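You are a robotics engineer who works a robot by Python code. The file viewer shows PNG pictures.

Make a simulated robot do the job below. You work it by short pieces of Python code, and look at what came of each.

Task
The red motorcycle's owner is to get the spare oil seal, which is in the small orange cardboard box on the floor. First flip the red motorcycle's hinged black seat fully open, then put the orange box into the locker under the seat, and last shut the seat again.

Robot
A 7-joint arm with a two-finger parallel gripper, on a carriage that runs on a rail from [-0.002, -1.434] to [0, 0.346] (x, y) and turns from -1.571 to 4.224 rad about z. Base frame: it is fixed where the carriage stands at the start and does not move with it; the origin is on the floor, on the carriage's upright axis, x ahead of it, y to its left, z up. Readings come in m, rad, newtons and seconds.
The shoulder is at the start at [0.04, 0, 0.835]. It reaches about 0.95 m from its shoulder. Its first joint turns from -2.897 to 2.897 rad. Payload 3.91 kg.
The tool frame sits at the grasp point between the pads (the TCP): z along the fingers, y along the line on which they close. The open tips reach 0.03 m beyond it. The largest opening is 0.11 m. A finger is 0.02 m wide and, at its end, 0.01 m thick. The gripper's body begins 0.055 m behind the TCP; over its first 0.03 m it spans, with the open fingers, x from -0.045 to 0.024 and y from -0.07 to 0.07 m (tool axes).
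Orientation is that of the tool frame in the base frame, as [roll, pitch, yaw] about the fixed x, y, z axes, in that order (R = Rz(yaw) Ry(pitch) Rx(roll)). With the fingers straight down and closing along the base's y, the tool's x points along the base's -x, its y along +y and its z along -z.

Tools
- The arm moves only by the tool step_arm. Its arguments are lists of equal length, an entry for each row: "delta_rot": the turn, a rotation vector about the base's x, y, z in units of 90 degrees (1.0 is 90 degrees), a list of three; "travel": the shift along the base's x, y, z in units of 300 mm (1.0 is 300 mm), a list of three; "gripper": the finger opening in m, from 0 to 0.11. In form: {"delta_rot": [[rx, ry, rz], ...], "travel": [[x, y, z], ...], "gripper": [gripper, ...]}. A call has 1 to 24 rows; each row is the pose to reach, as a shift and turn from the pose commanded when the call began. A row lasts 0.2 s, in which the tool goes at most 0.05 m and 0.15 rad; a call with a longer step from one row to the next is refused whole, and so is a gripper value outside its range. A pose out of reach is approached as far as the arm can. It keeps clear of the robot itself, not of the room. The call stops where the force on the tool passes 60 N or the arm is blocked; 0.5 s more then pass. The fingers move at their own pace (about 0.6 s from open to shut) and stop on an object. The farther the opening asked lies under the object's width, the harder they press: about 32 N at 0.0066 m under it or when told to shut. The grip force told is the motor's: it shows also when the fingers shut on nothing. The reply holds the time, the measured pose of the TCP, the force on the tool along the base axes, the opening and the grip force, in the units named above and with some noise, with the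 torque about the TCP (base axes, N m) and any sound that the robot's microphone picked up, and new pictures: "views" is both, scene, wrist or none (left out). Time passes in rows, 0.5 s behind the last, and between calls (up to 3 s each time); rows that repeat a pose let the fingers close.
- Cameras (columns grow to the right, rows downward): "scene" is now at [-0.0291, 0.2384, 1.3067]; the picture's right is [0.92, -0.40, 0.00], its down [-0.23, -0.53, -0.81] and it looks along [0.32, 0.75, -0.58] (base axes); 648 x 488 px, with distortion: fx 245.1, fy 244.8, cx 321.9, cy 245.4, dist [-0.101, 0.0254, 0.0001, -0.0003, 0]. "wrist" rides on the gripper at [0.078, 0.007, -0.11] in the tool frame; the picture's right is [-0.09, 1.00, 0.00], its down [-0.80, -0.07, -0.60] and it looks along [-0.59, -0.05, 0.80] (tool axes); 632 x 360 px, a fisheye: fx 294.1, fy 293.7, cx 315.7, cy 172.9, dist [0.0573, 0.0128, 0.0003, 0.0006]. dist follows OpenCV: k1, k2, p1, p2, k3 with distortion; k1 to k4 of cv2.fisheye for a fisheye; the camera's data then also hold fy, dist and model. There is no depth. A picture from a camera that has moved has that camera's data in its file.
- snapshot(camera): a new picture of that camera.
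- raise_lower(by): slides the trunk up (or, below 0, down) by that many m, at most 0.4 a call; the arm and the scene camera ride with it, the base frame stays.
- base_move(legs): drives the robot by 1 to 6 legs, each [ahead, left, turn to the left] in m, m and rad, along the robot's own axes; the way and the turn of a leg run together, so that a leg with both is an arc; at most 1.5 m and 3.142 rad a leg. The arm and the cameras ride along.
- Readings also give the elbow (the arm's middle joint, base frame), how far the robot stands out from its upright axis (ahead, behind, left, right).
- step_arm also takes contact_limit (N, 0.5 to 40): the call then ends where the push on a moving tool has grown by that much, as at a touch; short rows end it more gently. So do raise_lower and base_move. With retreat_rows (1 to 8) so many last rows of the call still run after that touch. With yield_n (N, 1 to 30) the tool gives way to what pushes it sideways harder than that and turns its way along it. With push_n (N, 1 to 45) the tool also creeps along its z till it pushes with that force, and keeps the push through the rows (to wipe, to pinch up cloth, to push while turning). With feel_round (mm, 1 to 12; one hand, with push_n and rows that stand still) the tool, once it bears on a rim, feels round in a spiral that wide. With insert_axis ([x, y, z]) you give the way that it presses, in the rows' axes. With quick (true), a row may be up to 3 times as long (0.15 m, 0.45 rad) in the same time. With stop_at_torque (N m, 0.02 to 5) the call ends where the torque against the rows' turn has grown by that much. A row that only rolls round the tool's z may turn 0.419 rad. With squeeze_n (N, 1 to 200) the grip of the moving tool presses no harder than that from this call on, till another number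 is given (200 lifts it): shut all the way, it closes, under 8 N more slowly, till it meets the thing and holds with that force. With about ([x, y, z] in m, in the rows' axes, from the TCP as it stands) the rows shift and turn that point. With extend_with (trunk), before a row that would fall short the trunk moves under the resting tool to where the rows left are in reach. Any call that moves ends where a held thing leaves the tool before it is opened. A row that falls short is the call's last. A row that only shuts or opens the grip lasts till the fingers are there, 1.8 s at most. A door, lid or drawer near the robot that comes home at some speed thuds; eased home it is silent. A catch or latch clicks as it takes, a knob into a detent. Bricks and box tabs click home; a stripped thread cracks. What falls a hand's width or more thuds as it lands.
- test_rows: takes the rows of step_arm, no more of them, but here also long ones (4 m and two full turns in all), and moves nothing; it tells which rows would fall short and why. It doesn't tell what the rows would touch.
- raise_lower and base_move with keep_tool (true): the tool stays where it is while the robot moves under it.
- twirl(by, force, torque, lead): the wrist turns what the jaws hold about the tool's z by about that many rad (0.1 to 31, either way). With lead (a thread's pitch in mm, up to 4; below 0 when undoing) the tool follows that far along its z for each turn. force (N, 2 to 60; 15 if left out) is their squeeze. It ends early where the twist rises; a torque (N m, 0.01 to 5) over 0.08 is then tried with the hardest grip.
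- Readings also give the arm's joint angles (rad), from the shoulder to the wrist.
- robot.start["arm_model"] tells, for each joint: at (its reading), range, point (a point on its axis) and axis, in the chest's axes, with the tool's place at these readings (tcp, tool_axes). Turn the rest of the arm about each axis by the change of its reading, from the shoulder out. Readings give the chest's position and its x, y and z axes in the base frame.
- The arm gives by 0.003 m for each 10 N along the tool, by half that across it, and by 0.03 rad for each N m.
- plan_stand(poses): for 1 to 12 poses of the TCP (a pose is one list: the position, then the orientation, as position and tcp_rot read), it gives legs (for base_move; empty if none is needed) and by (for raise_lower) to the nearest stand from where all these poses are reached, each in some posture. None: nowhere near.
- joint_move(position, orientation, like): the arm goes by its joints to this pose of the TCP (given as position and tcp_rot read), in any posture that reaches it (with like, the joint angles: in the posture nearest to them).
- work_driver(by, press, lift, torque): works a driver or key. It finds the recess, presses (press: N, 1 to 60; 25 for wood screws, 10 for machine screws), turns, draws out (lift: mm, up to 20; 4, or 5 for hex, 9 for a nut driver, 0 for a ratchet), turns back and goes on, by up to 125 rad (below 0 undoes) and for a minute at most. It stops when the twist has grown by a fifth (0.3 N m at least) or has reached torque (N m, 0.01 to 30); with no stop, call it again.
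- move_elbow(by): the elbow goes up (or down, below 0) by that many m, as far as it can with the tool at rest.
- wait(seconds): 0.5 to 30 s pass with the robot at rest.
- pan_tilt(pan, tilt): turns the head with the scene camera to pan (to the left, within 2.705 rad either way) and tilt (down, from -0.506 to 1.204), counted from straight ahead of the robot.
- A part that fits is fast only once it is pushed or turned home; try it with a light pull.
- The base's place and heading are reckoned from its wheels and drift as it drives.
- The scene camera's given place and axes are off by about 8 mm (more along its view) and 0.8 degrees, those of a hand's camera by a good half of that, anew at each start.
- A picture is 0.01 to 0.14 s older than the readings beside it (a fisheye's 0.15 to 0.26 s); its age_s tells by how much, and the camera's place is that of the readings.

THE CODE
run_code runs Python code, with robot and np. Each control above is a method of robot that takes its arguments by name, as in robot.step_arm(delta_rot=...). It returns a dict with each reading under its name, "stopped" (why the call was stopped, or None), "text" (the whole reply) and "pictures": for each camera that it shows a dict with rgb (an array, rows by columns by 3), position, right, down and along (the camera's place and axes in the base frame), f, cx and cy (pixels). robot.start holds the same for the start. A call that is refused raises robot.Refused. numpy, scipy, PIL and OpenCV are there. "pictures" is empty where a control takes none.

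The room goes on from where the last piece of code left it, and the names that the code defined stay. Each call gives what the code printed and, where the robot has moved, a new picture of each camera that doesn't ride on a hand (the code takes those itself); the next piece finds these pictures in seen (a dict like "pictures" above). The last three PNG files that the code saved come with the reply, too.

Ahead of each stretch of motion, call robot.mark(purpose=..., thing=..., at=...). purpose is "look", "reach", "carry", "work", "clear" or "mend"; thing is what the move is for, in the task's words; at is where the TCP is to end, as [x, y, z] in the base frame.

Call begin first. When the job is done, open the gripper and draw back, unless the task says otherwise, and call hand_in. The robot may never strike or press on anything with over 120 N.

Request:
begin()

```text
The code runs in /workdir/runs/start0.
t: 0.0
position: [0.5252, 0.1862, 1.0004]
tcp_rot: [-3.141, 0.0, -3.141]
ft_force: [-0.5, -0.3, -1.1]
moment: [0.01, 0.02, -0.01]
grip_width: 0.1102
gripper_force: 0.1
joint angles: [-0.332, 0.328, 0.051, 1.285, -0.017, 1.529, 0.38]
elbow: [0.1876, 0.0531, 1.1842]
trunk travel left (down, up): [-0.28, 0.31]
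robot x, y, heading: [-0.0019, -0.0004, -0.0]
stands out: [0.575, 0.209, 0.556, 1.645]
chest position: [-0.0004, 0.0005, 0.8352]
chest axes: [[1.0, 0.0, 0.0], [0.0, 1.0, 0.0], [0.0, 0.0, 1.0]]
head pan, tilt: [1.161, 0.62]
at 0 s; pictures: scene
```

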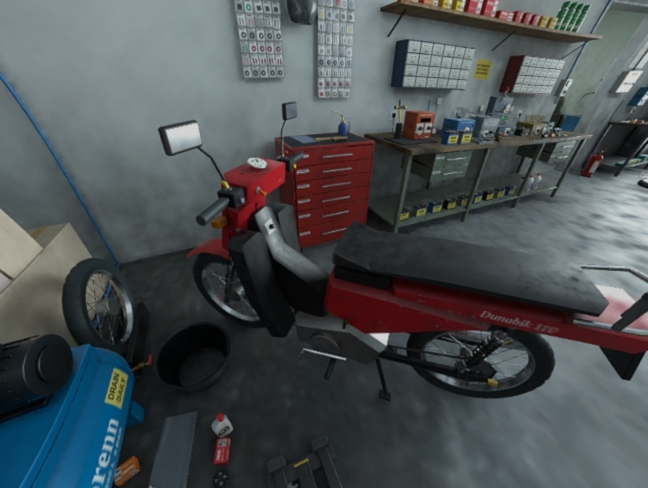

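```python
import cv2, json
from PIL import Image
s=robot.start
for k,v in s.items():
    if k not in('pictures','text'): print(k,v)
p=s['pictures']['scene']
print({k:v for k,v in p.items() if k!='rgb'})
Image.fromarray(p['rgb']).resize((1296,976),Image.LANCZOS).save('a.png')
w=robot.snapshot(camera='wrist')
print(w['text'])
pw=w['pictures']['wrist']
print({k:v for k,v in pw.items() if k!='rgb'})
Image.fromarray(pw['rgb']).resize((1264,720),Image.LANCZOS).save('b.png')
```

```text
stopped None
t 0.0
position [0.5252, 0.1862, 1.0004]
tcp_rot [-3.141, 0.0, -3.141]
ft_force [-0.5, -0.3, -1.1]
moment [0.01, 0.02, -0.01]
grip_width 0.1102
gripper_force 0.1
joint angles [-0.332, 0.328, 0.051, 1.285, -0.017, 1.529, 0.38]
elbow [0.1876, 0.0531, 1.1842]
trunk travel left (down, up) [-0.28, 0.31]
robot x, y, heading [-0.0019, -0.0004, -0.0]
stands out [0.575, 0.209, 0.556, 1.645]
chest position [-0.0004, 0.0005, 0.8352]
chest axes [[1.0, 0.0, 0.0], [0.0, 1.0, 0.0], [0.0, 0.0, 1.0]]
head pan, tilt [1.161, 0.62]
arm_model {'at': [-0.33144, 0.3283, 0.05009, 1.28386, -0.01676, 1.52908, 0.38013], 'range': [[-2.86234, 2.86234], [-1.46608, 2.05949], [-2.56563, 2.56563], [0.03491, 2.56563], [-2.86234, 2.86234], [-2.00713, 2.00713], [-3.00197, 3.00197]], 'point': [[0.04, 0.0, -0.16], [0.04, 0.0, 0.0], [0.0748, 0.012, 0.1079], [0.189, 0.0533, 0.3475], [0.2976, 0.0959, 0.3806], [0.5248, 0.1865, 0.3705], [0.5249, 0.1865, 0.3005]], 'axis': [[0.0, 0.0, -1.0], [-0.3254, 0.9456, 0.0], [0.3049, 0.1049, 0.9466], [-0.3698, 0.929, 0.0161], [0.9281, 0.3701, -0.0411], [-0.3705, 0.9288, -0.0005], [0.0008, -0.0003, -1.0]], 'slides': [False, False, False, False, False, False, False], 'tcp': [0.525, 0.1865, 0.1655], 'tool_axes': [[-1.0, 0.0005, -0.0008], [0.0005, 1.0, -0.0003], [0.0008, -0.0003, -1.0]]}
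{'position': array([-0.0291,  0.2384,  1.3067]), 'right': array([ 0.9172, -0.3983,  0.    ]), 'down': array([-0.2312, -0.5324, -0.8143]), 'along': array([ 0.3244,  0.7469, -0.5805]), 'f': 245.1, 'cx': 321.9, 'cy': 245.4, 'fy': 244.8, 'dist': array([-1.01e-01,  2.54e-02,  1.00e-04, -3.00e-04,  0.00e+00]), 'model': 'radial', 'age_s': 0.044}
taken
{'position': array([0.446 , 0.194 , 1.1082]), 'right': array([ 8.700e-02,  9.962e-01, -7.000e-04]), 'down': array([ 0.801 , -0.0696,  0.5947]), 'along': array([ 0.5924, -0.0522, -0.804 ]), 'f': 294.1, 'cx': 315.7, 'cy': 172.9, 'fy': 293.7, 'dist': array([0.0573, 0.0128, 0.0003, 0.0006]), 'model': 'fisheye', 'age_s': 0.258}
at 0 s; pictures: a.png, b.png
```

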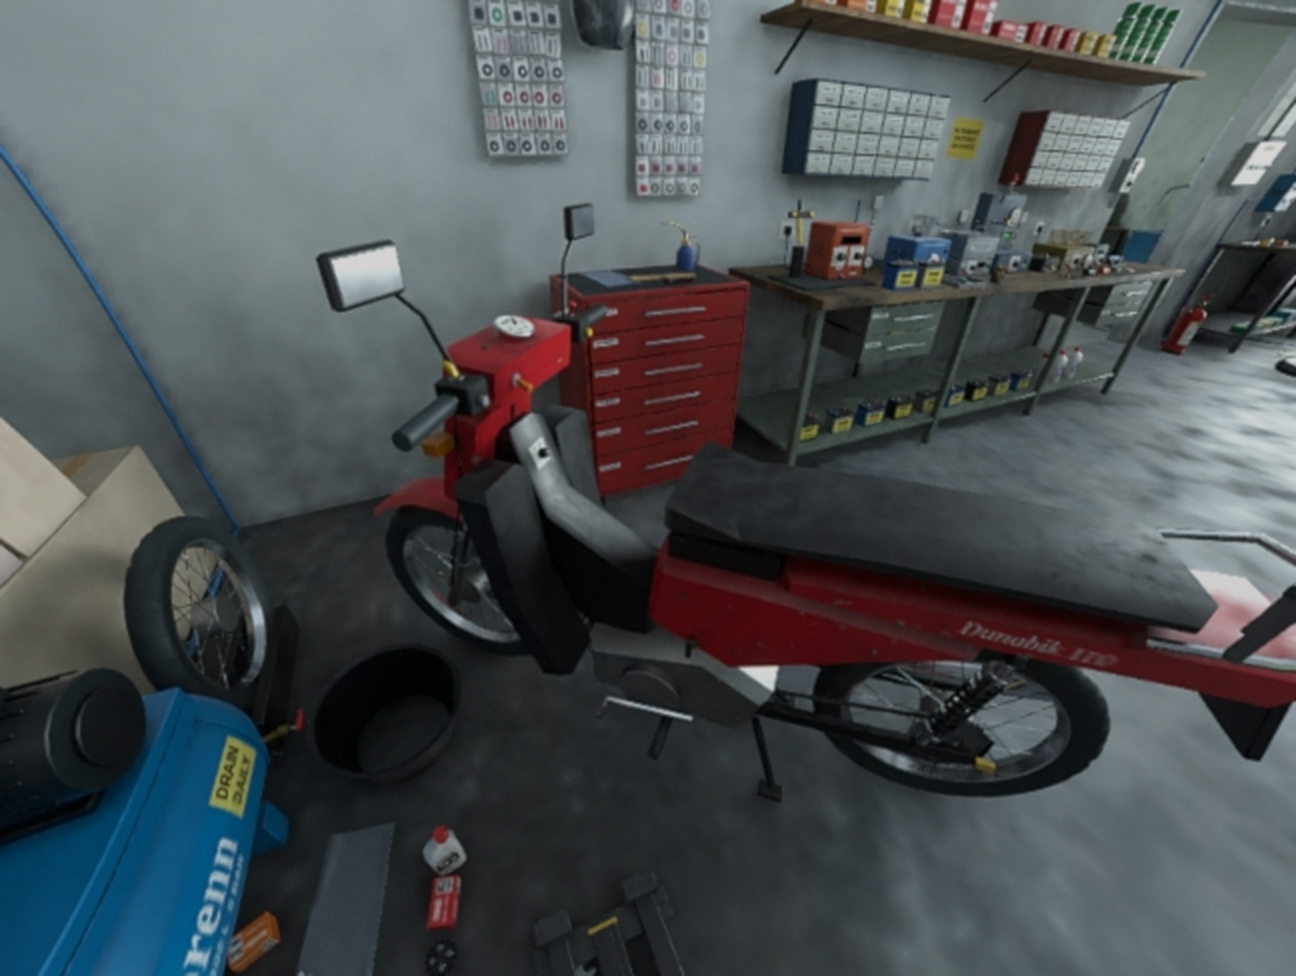

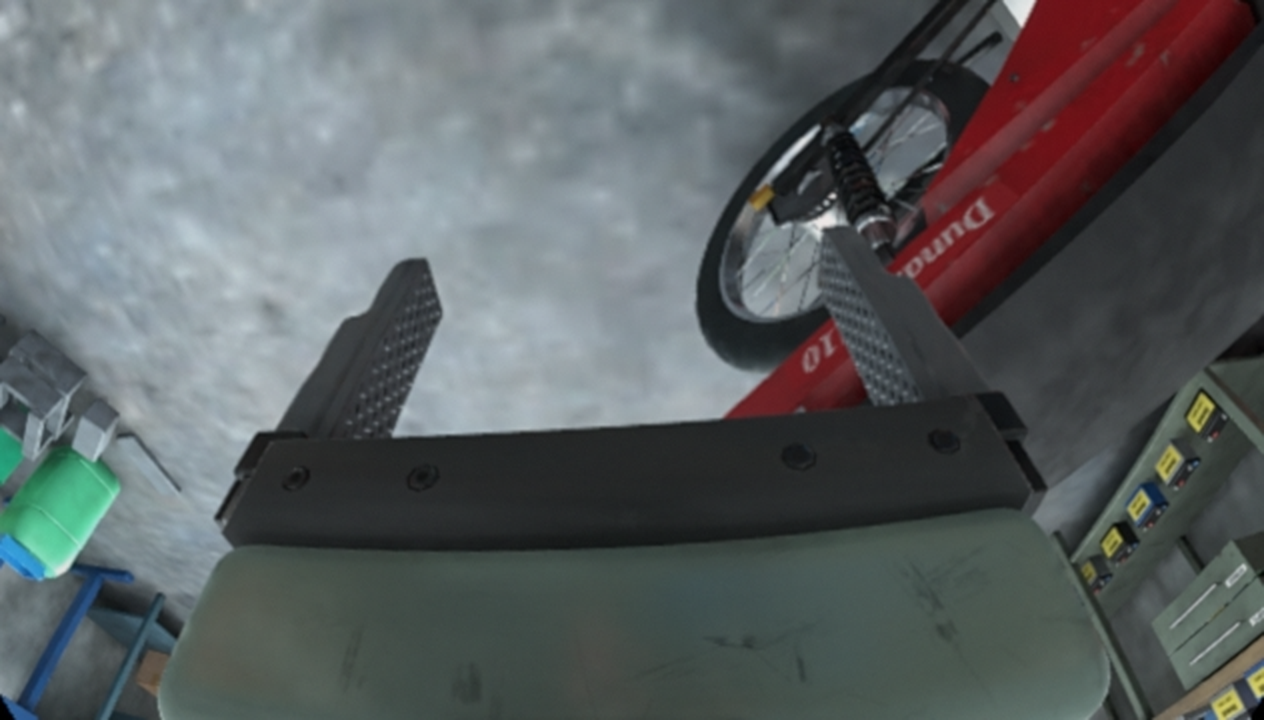

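```python
from scipy.spatial.transform import Rotation as Rot
np.set_printoptions(precision=4,suppress=True)
def KD(p):
    return np.array([[p['f'],0,p['cx']],[0,p['fy'],p['cy']],[0,0,1.]]),np.array(p['dist'],float)
def RC(p): return np.array([p['right'],p['down'],p['along']],float).T
def ray(p,u,v):
    K,D=KD(p); pt=np.array([[[u,v]]],float)
    if p['model']=='fisheye': n=cv2.fisheye.undistortPoints(pt,K,D)[0,0]
    else: n=cv2.undistortPointsIter(pt,K,D,None,None,(3,100,1e-9))[0,0]
    d=RC(p)@np.array([n[0],n[1],1]); return np.array(p['position'],float),d/np.linalg.norm(d)
def onz(p,u,v,z=0):
    o,d=ray(p,u,v); return o+d*(z-o[2])/d[2]
def proj(p,X):
    K,D=KD(p); X=np.atleast_2d(np.array(X,float)); c=(X-p['position'])@RC(p)
    if p['model']=='fisheye':
        r=np.hypot(c[:,0],c[:,1]); th=np.arctan2(r,c[:,2]); td=th*(1+D[0]*th**2+D[1]*th**4+D[2]*th**6+D[3]*th**8)
        return np.c_[K[0,0]*td*c[:,0]/r+K[0,2],K[1,1]*td*c[:,1]/r+K[1,2]]
    return cv2.projectPoints(c,np.zeros(3),np.zeros(3),K,D)[0][:,0]
def tri(obs):
    A=np.zeros((3,3));b=np.zeros(3);rs=[ray(*o) for o in obs]
    for o,d in rs:
        M=np.eye(3)-np.outer(d,d);A+=M;b+=M@o
    X=np.linalg.solve(A,b)
    return X,[round(float(np.linalg.norm(np.cross(X-o,d))),4) for o,d in rs]
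def crop(p,x0,y0,x1,y1,s,name,gam=1.0,grid=20,pts=None):
    im=p['rgb'][y0:y1,x0:x1].astype(float)/255
    im=(np.clip(im**gam,0,1)*255).astype(np.uint8)
    im=cv2.resize(im,None,fx=s,fy=s,interpolation=cv2.INTER_CUBIC)
    im=np.ascontiguousarray(im)
    if grid:
        for x in range((x0//grid+1)*grid,x1,grid):
            X=int((x-x0+.5)*s);cv2.line(im,(X,0),(X,8),(255,255,0),1);cv2.putText(im,str(x),(X-12,20),0,.4,(255,255,0),1)
            for y in range((y0//grid+1)*grid,y1,grid):
                Y=int((y-y0+.5)*s);cv2.circle(im,(X,Y),1,(255,255,0),-1)
        for y in range((y0//grid+1)*grid,y1,grid):
            Y=int((y-y0+.5)*s);cv2.line(im,(0,Y),(8,Y),(255,255,0),1);cv2.putText(im,str(y),(10,Y+4),0,.4,(255,255,0),1)
    if pts is not None:
        for u,v in pts: cv2.circle(im,(int((u-x0+.5)*s),int((v-y0+.5)*s)),3,(0,255,0),1)
    Image.fromarray(im).save(name)
S0=robot.start['pictures']['scene']; W0=pw
print('box',onz(S0,127,470,0.02))
print('rear wheel floor',onz(S0,480,395,0),'stand',onz(S0,385,397,0),'front wheel',onz(S0,255,327,0))
for u,v in [(335,255),(356,224),(607,303),(570,255)]:
    print([onz(S0,u,v,z) for z in (.7,.75,.8)])
crop(S0,310,200,648,400,4,'a.png',0.6)
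```

```text
box [-0.6862  0.7461  0.02  ]
rear wheel floor [0.9187 0.3785 0.    ] stand [0.4684 0.5863 0.    ] front wheel [-0.0429  1.2705  0.    ]
[array([0.3319, 0.9365, 0.7   ]), array([0.3021, 0.879 , 0.75  ]), array([0.2724, 0.8214, 0.8   ])]
[array([0.5341, 1.1179, 0.7   ]), array([0.4877, 1.0454, 0.75  ]), array([0.4413, 0.9729, 0.8   ])]
[array([1.0796, 0.3096, 0.7   ]), array([0.9882, 0.3038, 0.75  ]), array([0.8969, 0.2979, 0.8   ])]
[array([1.2834, 0.517 , 0.7   ]), array([1.1752, 0.4941, 0.75  ]), array([1.0671, 0.4711, 0.8   ])]
at 0 s; pictures: a.png
```

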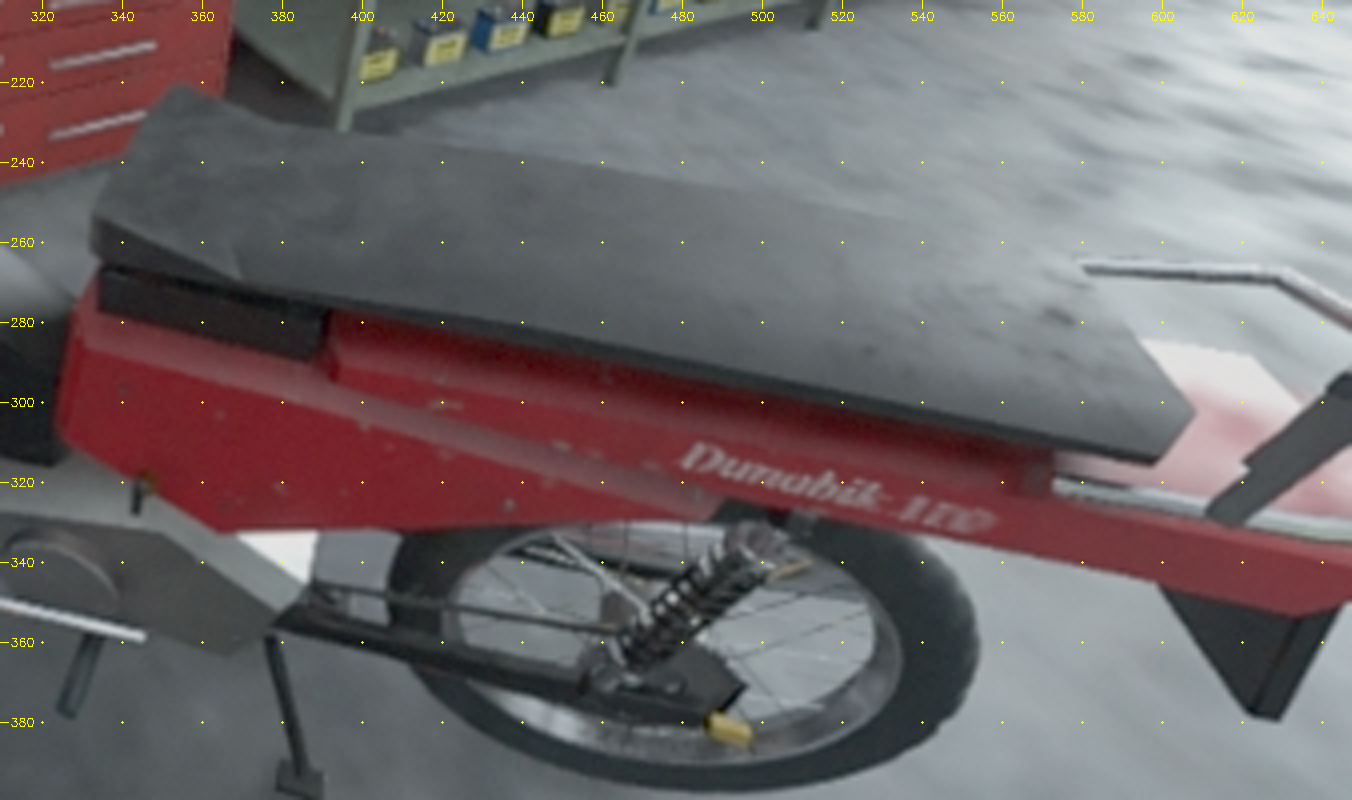

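```python
robot.mark(purpose='look',thing='orange box',at=[0.525,0.186,1.0])
r=robot.pan_tilt(pan=2.45,tilt=0.95); S1=r['pictures']['scene']; print({k:v for k,v in S1.items() if k!='rgb'})
crop(S1,0,0,648,488,2,'a.png',0.7,grid=40)
robot.mark(purpose='look',thing='black seat',at=[0.525,0.186,1.0])
r=robot.pan_tilt(pan=0.5,tilt=0.5); S2=r['pictures']['scene']; print({k:v for k,v in S2.items() if k!='rgb'})
crop(S2,0,0,648,488,2,'b.png',0.7,grid=40)
print(r['text'])
```

```text
{'position': array([-0.1282,  0.2002,  1.2775]), 'right': array([0.6365, 0.7712, 0.    ]), 'down': array([ 0.6276, -0.5179, -0.5813]), 'along': array([-0.4483,  0.37  , -0.8137]), 'f': 245.1, 'cx': 321.9, 'cy': 245.4, 'fy': 244.8, 'dist': array([-0.101 ,  0.0254,  0.0001, -0.0003,  0.    ]), 'model': 'radial', 'age_s': 0.044}
{'position': array([0.0205, 0.198 , 1.3186]), 'right': array([ 0.4792, -0.8777,  0.    ]), 'down': array([-0.4193, -0.2289, -0.8785]), 'along': array([ 0.7711,  0.421 , -0.4777]), 'f': 245.1, 'cx': 321.9, 'cy': 245.4, 'fy': 244.8, 'dist': array([-0.101 ,  0.0254,  0.0001, -0.0003,  0.    ]), 'model': 'radial', 'age_s': 0.02}
t: 4.2
position: [0.5252, 0.1862, 1.0004]
tcp_rot: [-3.141, 0.0, -3.141]
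ft_force: [0.1, -0.7, 0.2]
moment: [0.0, 0.02, 0.0]
grip_width: 0.1102
gripper_force: 0.0
joint angles: [-0.332, 0.328, 0.051, 1.285, -0.017, 1.529, 0.38]
elbow: [0.1876, 0.0531, 1.1842]
trunk travel left (down, up): [-0.28, 0.31]
robot x, y, heading: [-0.0019, -0.0004, -0.0]
stands out: [0.575, 0.209, 0.556, 1.645]
chest position: [-0.0004, 0.0005, 0.8352]
chest axes: [[1.0, 0.0, 0.0], [0.0, 1.0, 0.0], [0.0, 0.0, 1.0]]
head pan, tilt: [0.499, 0.497]
at 4 s; pictures: scene, a.png, b.png
```

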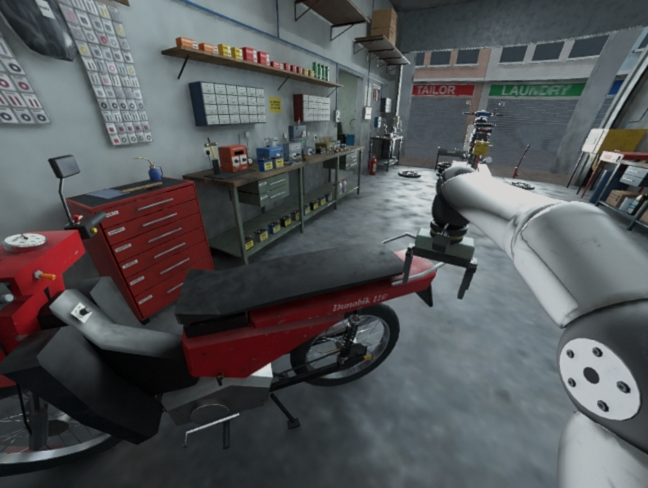

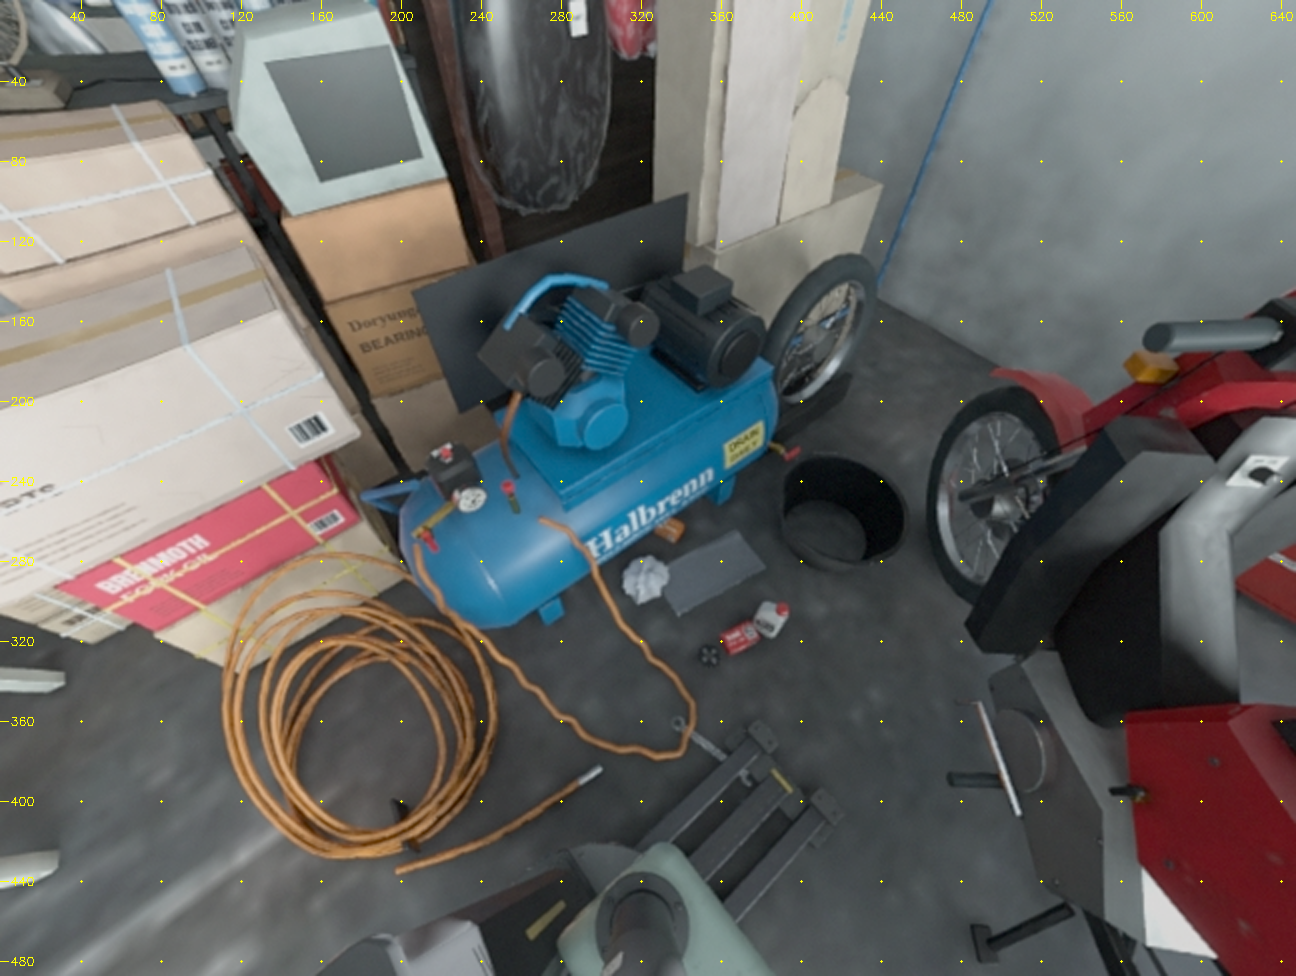

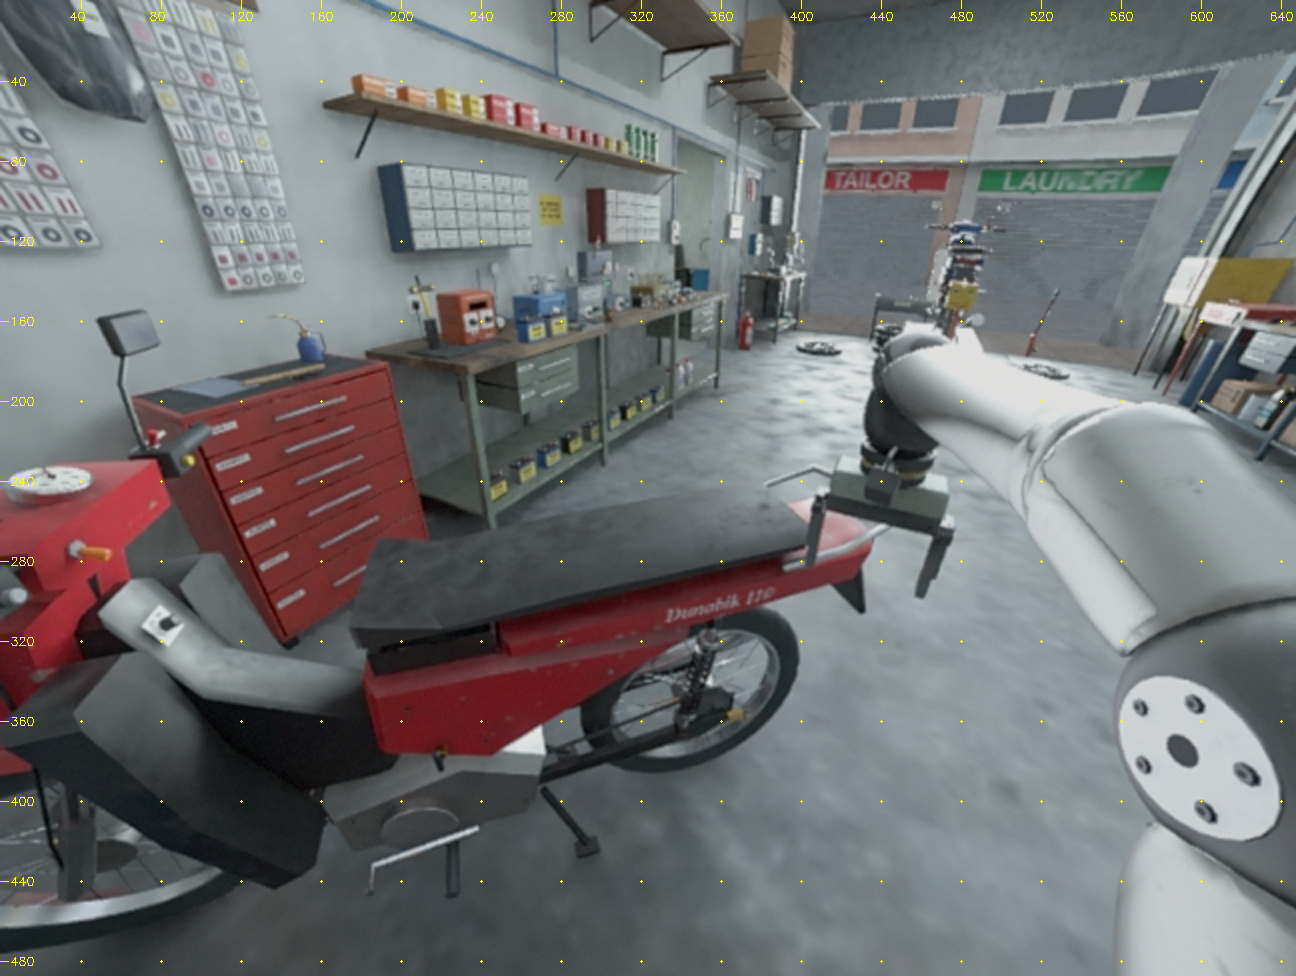

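```python
crop(S1,270,220,410,340,9,'a.png',0.7,grid=10)
crop(S0,90,400,250,488,8,'b.png',0.7,grid=10)
crop(S2,160,220,450,400,5,'c.png',0.55,grid=20)
print(onz(S1,335,265,0.02))
```

```text
[-0.6602  0.7407  0.02  ]
at 4 s; pictures: a.png, b.png, c.png
```

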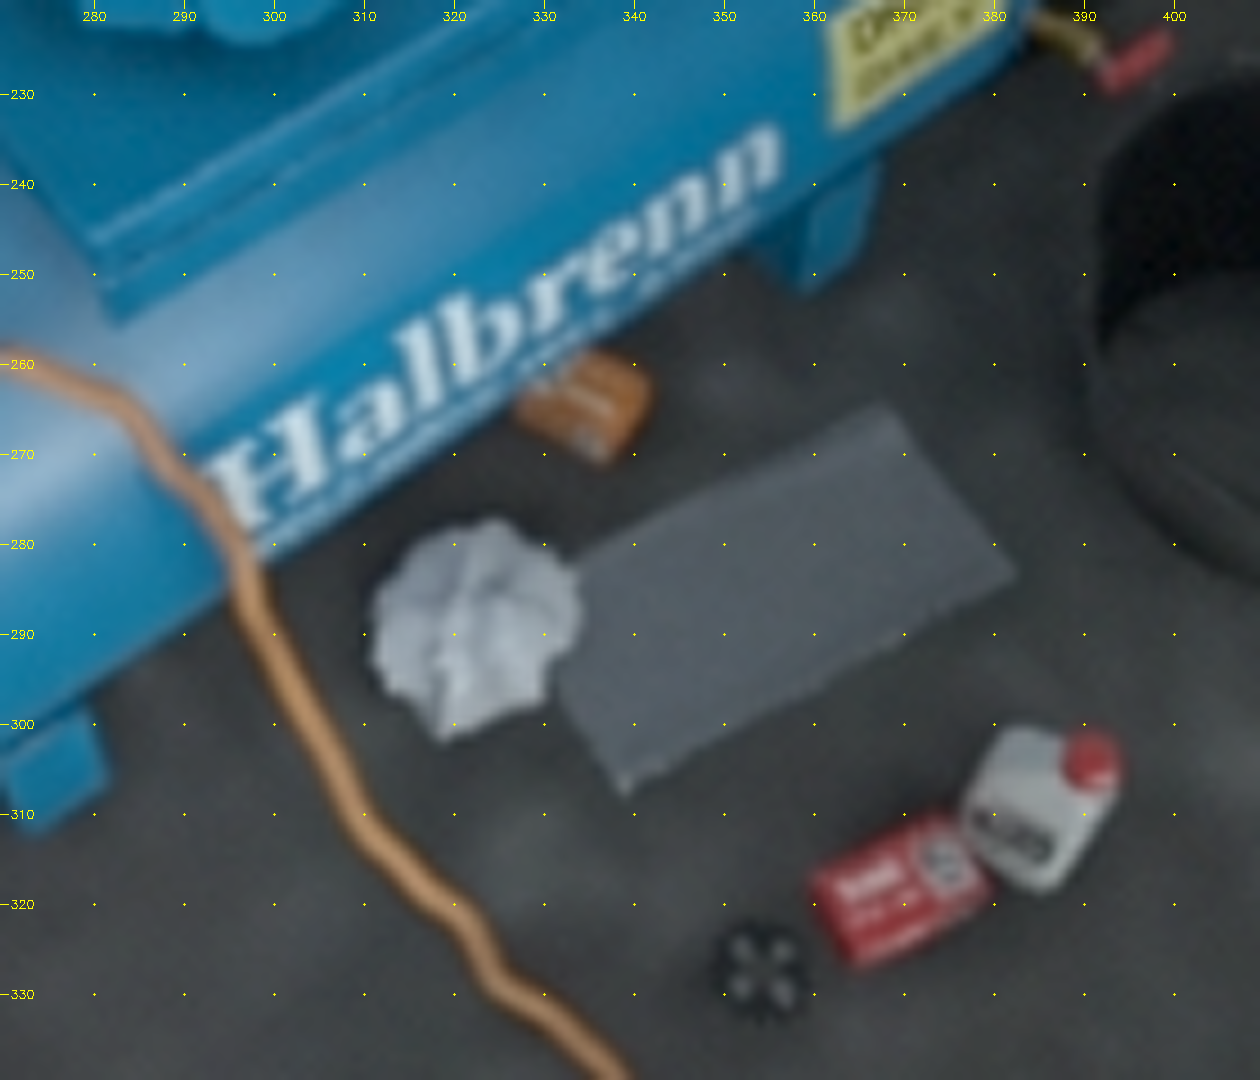

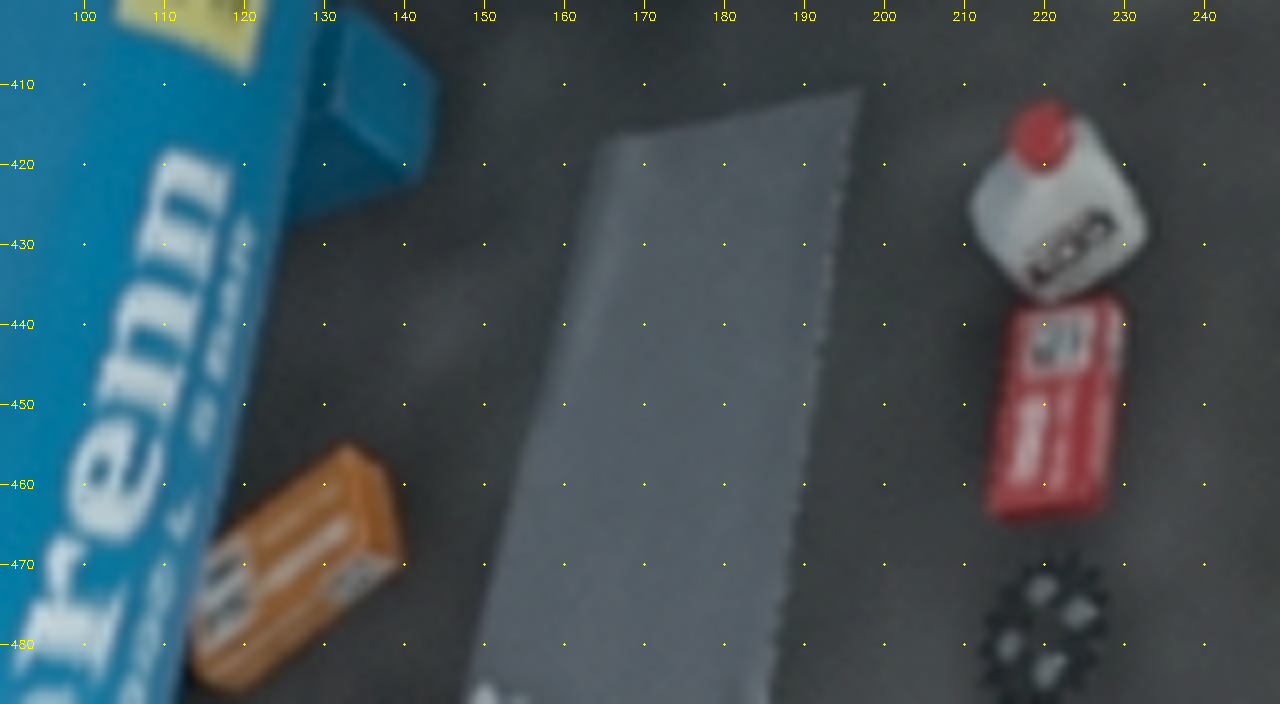

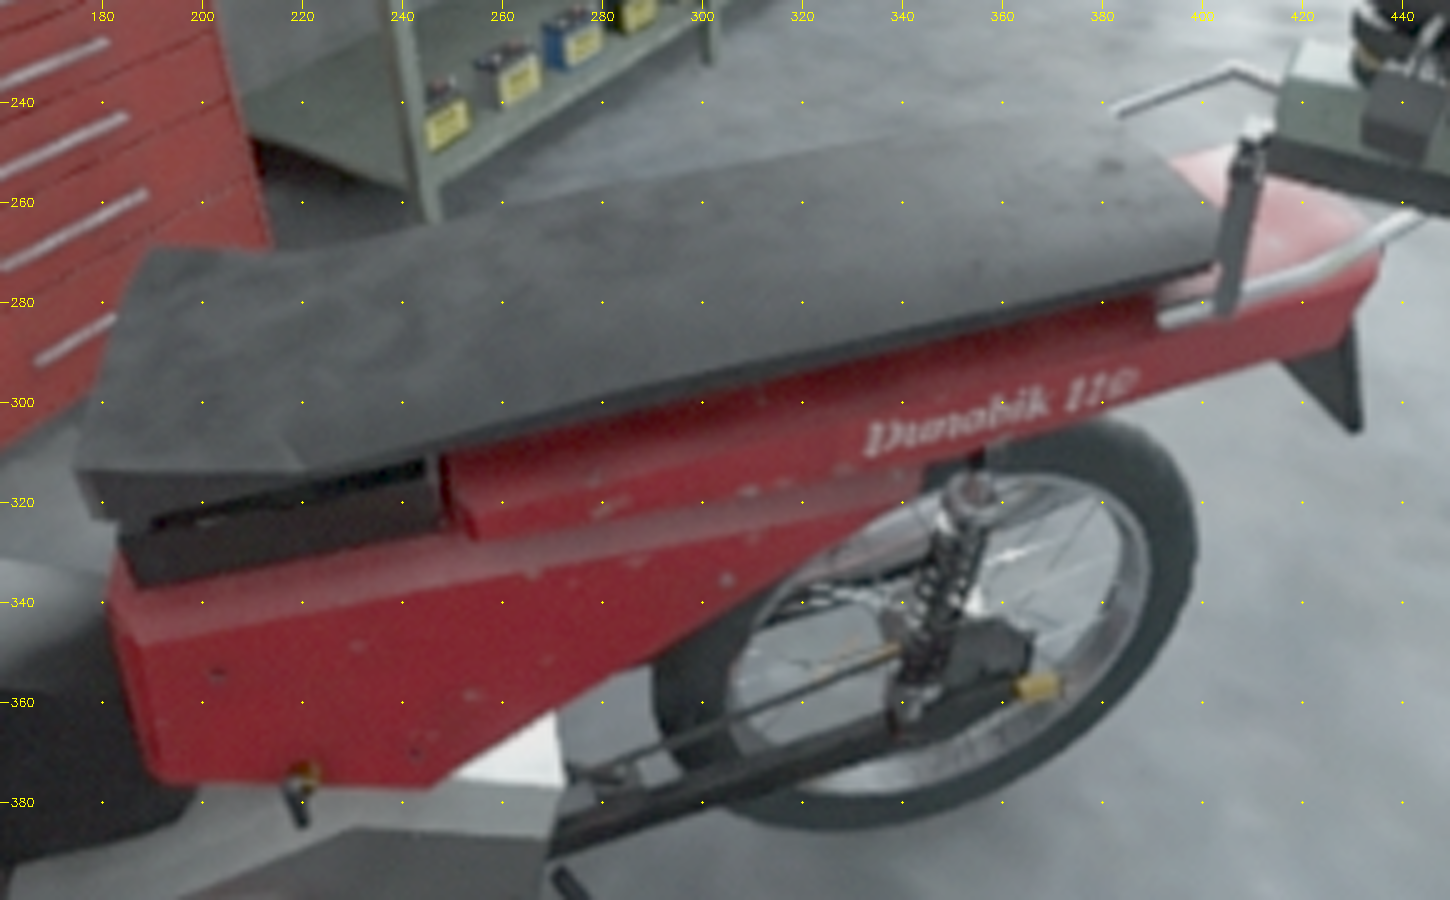

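```python
crop(W0,340,0,632,220,5,'a.png',0.55,grid=20)
crop(S0,320,210,460,330,10,'b.png',0.5,grid=10)
crop(S0,470,230,648,350,8,'c.png',0.55,grid=10)
```

```text
at 4 s; pictures: a.png, b.png, c.png
```

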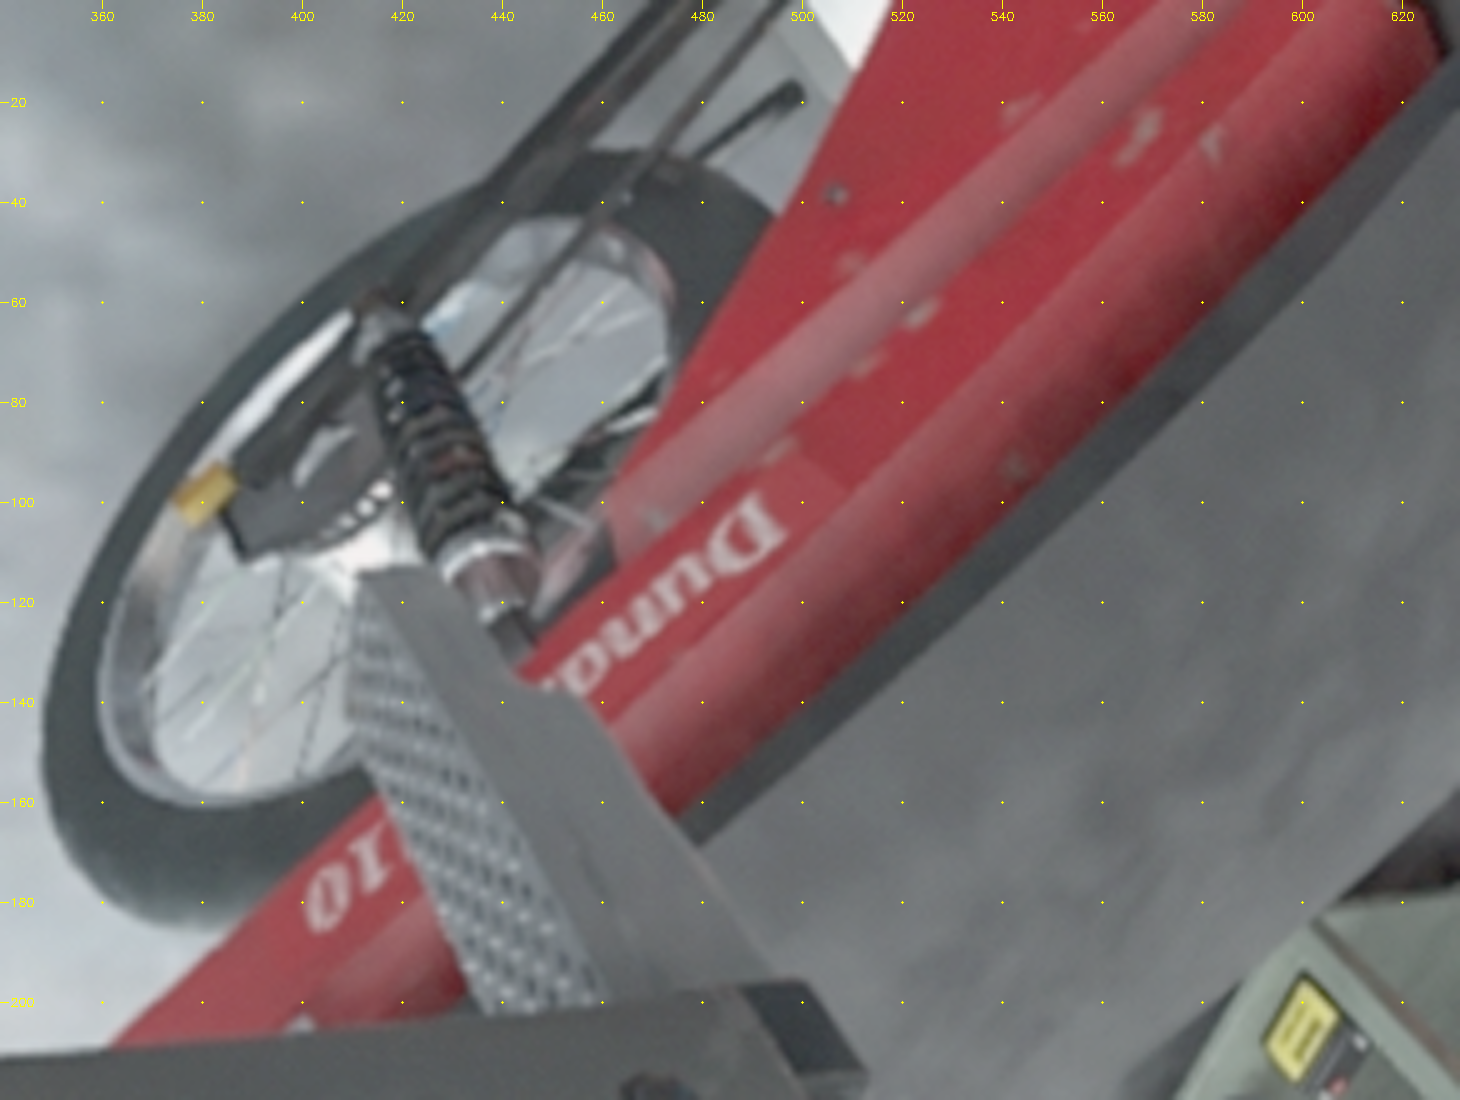

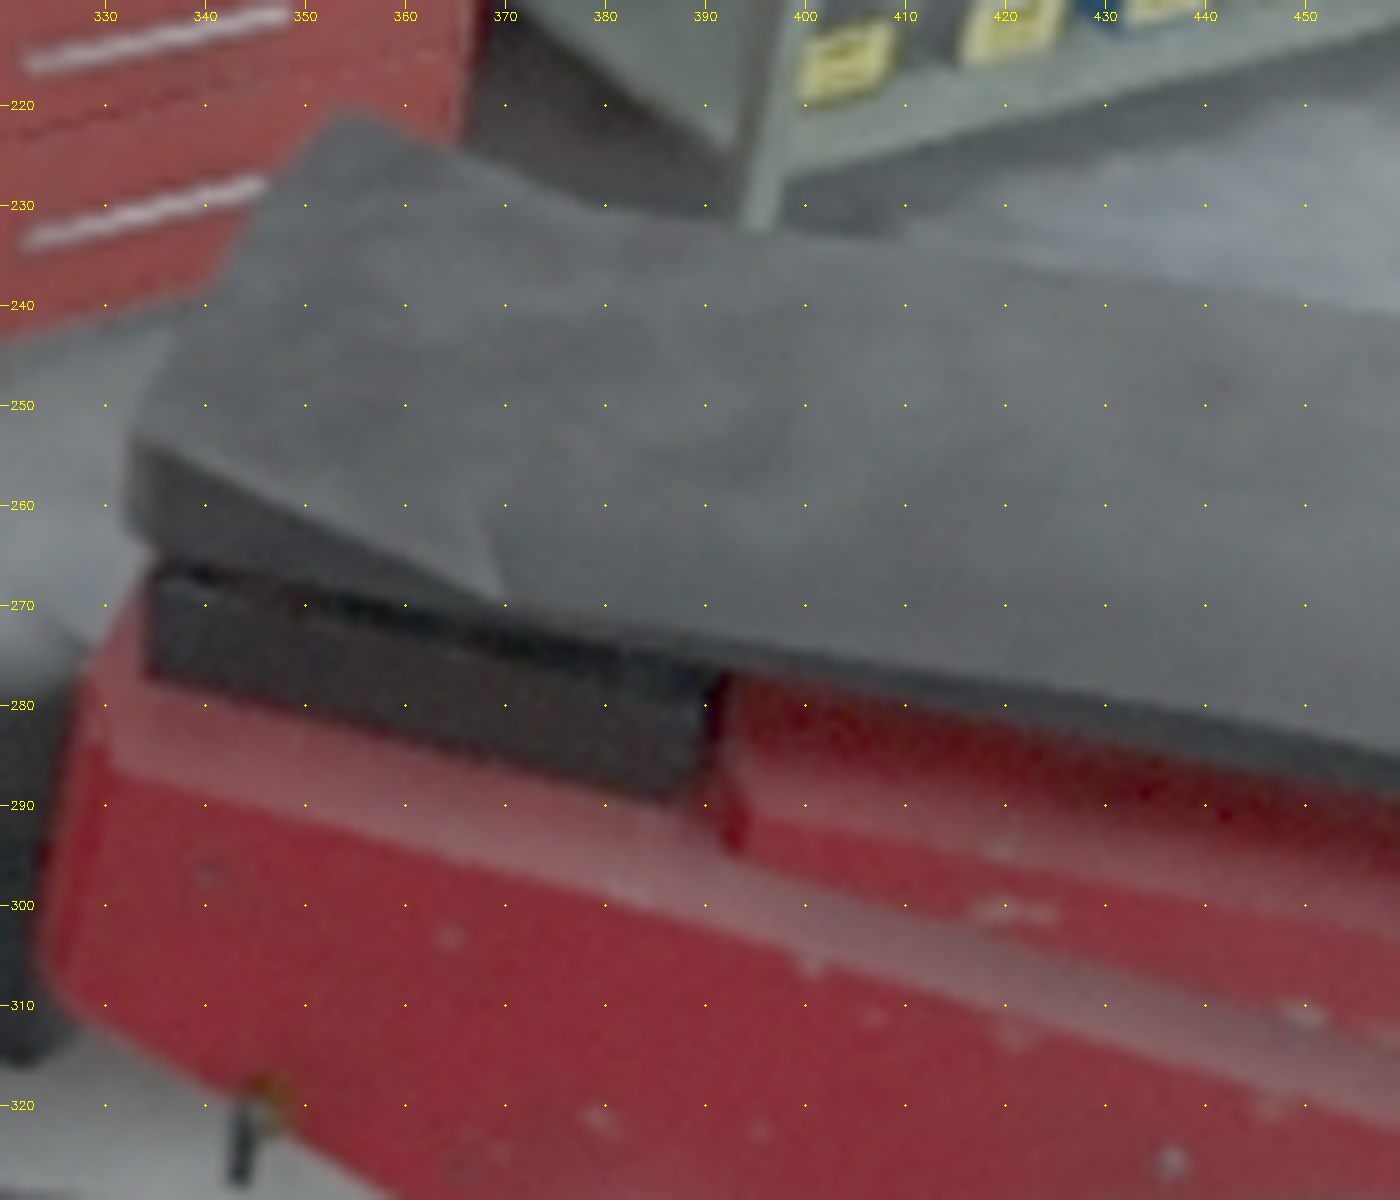

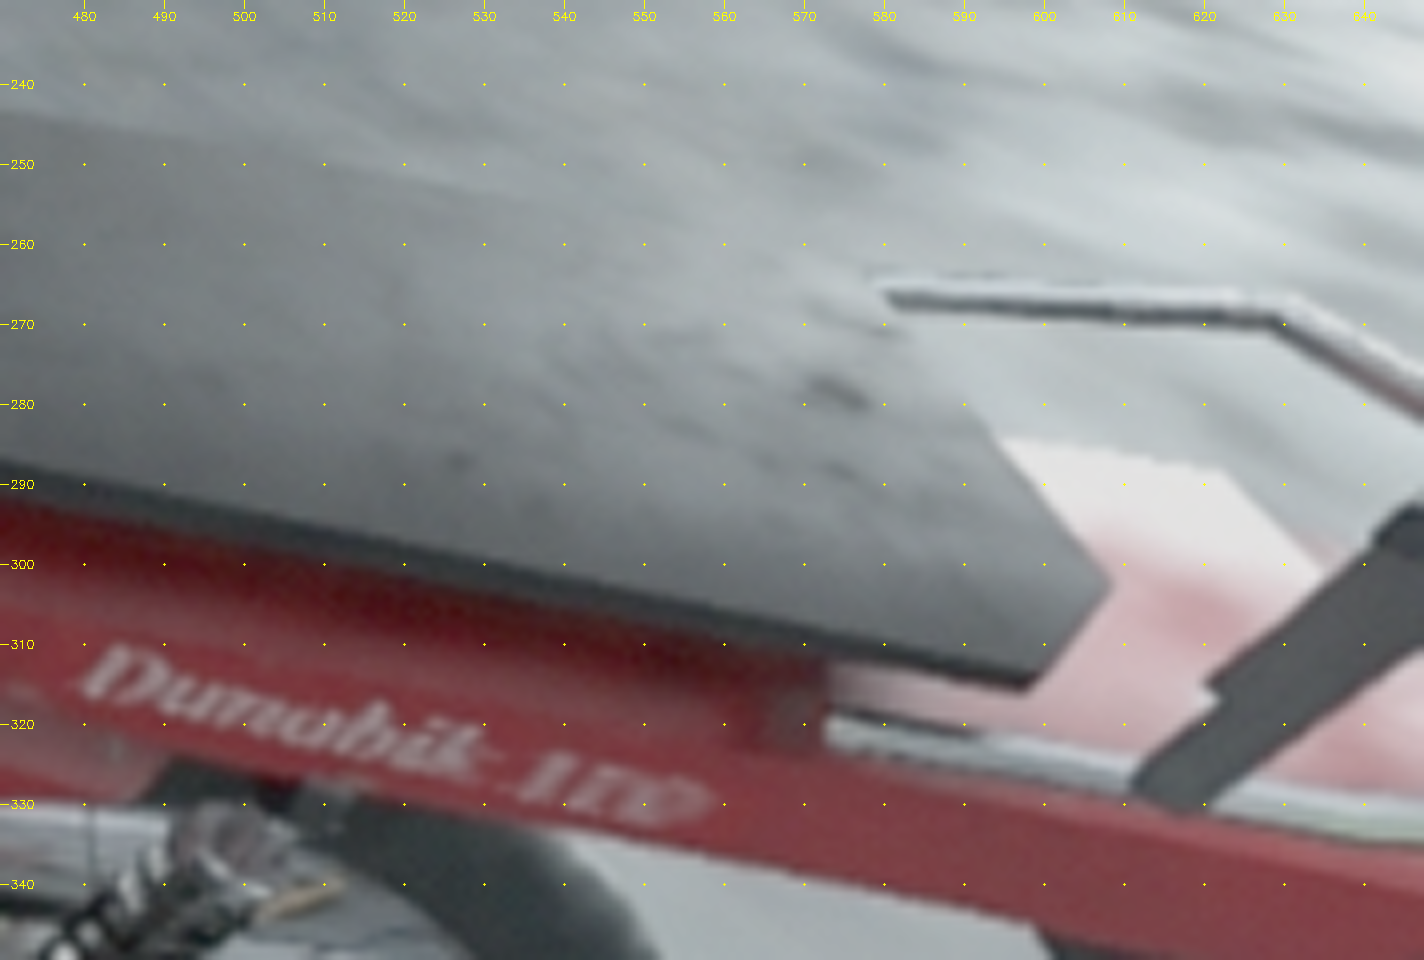

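```python
F={'screw':[(S0,436.7,325.7),(W0,506.8,38.5),(S2,305,335.5)],
'chip1':[(S0,449.8,310.8),(W0,523,62.5),(S2,309.5,317.8)],
'chip2':[(S0,419.8,294.3),(W0,582,29),(S2,278.3,314.5)],
'chip3':[(S0,421,300.6),(W0,567.5,27),(S2,281,321.5)],
'yellow':[(S0,492,381.5),(W0,380.5,98.5),(S2,367,357)],
'D':[(S0,485,314),(W0,490,106),(S2,336,307)],
'chip4':[(S0,461,293.5),(W0,542.5,93),(S2,312,298.5)],
'railend':[(S0,573,321),(W0,400,204),(S2,391.5,284)],
'zero':[(S0,554,329.5),(W0,405,180),(S2,385,296)]}
for k,o in F.items(): print(k,*tri(o))
def plane(p,a,b):
    o,d1=ray(p,*a);_,d2=ray(p,*b);n=np.cross(d1,d2);n/=np.linalg.norm(n);return n,n@o
def onplane(p,u,v,n,c):
    o,d=ray(p,u,v);return o+d*(c-n@o)/(n@d)
# seat lower edge / upper edge of side
for nm,wa,wb,sp in [('low',(476,162),(629,14),[(392,276.6),(450,288.3),(520,301),(598,315.7)]),('up',(481,168),(631,22),[(392,273.5),(450,284),(520,296.5),(600,312.7)])]:
    n,c=plane(W0,wa,wb)
    print(nm,[onplane(S0,*q,n,c) for q in sp])
```

```text
screw [0.5472 0.5524 0.5881] [0.0023, 0.0047, 0.0051]
chip1 [0.574  0.5468 0.6597] [0.003, 0.0052, 0.0048]
chip2 [0.4988 0.6271 0.6992] [0.0024, 0.0053, 0.0061]
chip3 [0.5015 0.6183 0.6726] [0.0051, 0.0046, 0.0062]
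yellow [0.7829 0.3609 0.3063] [0.0036, 0.0059, 0.0073]
D [0.6415 0.4726 0.6913] [0.003, 0.0037, 0.0049]
chip4 [0.6071 0.5543 0.7216] [0.003, 0.0069, 0.0056]
railend [0.7829 0.3118 0.7592] [0.0034, 0.0075, 0.0062]
zero [0.7762 0.3296 0.7023] [0.0028, 0.0036, 0.0037]
low [array([0.4076, 0.6779, 0.772 ]), array([0.5222, 0.5477, 0.7905]), array([0.6127, 0.4034, 0.8362]), array([0.7001, 0.2799, 0.8685])]
up [array([0.4063, 0.6797, 0.7843]), array([0.4993, 0.54  , 0.8244]), array([0.59  , 0.4032, 0.864 ]), array([0.7219, 0.2826, 0.865 ])]
at 4 s; pictures: none, as the robot has not moved
```

```python
robot.mark(purpose='reach',thing='black seat',at=[0.525,0.526,1.0])
r=robot.base_move(legs=[[0,0.34,0]]); print(r['text'])
S3=r['pictures']['scene']; print({k:v for k,v in S3.items() if k!='rgb'})
W1=robot.snapshot(camera='wrist')['pictures']['wrist']
crop(S3,0,0,648,488,2,'a.png',0.6,grid=40)
crop(W1,0,0,632,360,2,'b.png',0.6,grid=40)
```

```text
t: 6.5
position: [0.5249, 0.5268, 1.0]
tcp_rot: [-3.141, 0.0, -3.141]
ft_force: [-0.6, 1.0, -0.3]
moment: [-0.01, 0.03, 0.0]
grip_width: 0.1102
gripper_force: 0.1
joint angles: [-0.332, 0.328, 0.051, 1.285, -0.017, 1.529, 0.38]
elbow: [0.1908, 0.3926, 1.1832]
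trunk travel left (down, up): [-0.28, 0.31]
robot x, y, heading: [0.0027, 0.3402, -0.004]
stands out: [0.575, 0.209, 0.278, 1.985]
chest position: [-0.0002, 0.3406, 0.8362]
chest axes: [[1.0, 0.0, 0.0], [0.0, 1.0, 0.0], [0.0, 0.0, 1.0]]
head pan, tilt: [0.499, 0.497]
{'position': array([0.0205, 0.5386, 1.3186]), 'right': array([ 0.4791, -0.8777,  0.    ]), 'down': array([-0.4193, -0.2289, -0.8785]), 'along': array([ 0.7711,  0.4209, -0.4777]), 'f': 245.1, 'cx': 321.9, 'cy': 245.4, 'fy': 244.8, 'dist': array([-0.101 ,  0.0254,  0.0001, -0.0003,  0.    ]), 'model': 'radial', 'age_s': 0.026}
at 6 s; pictures: scene, a.png, b.png
```

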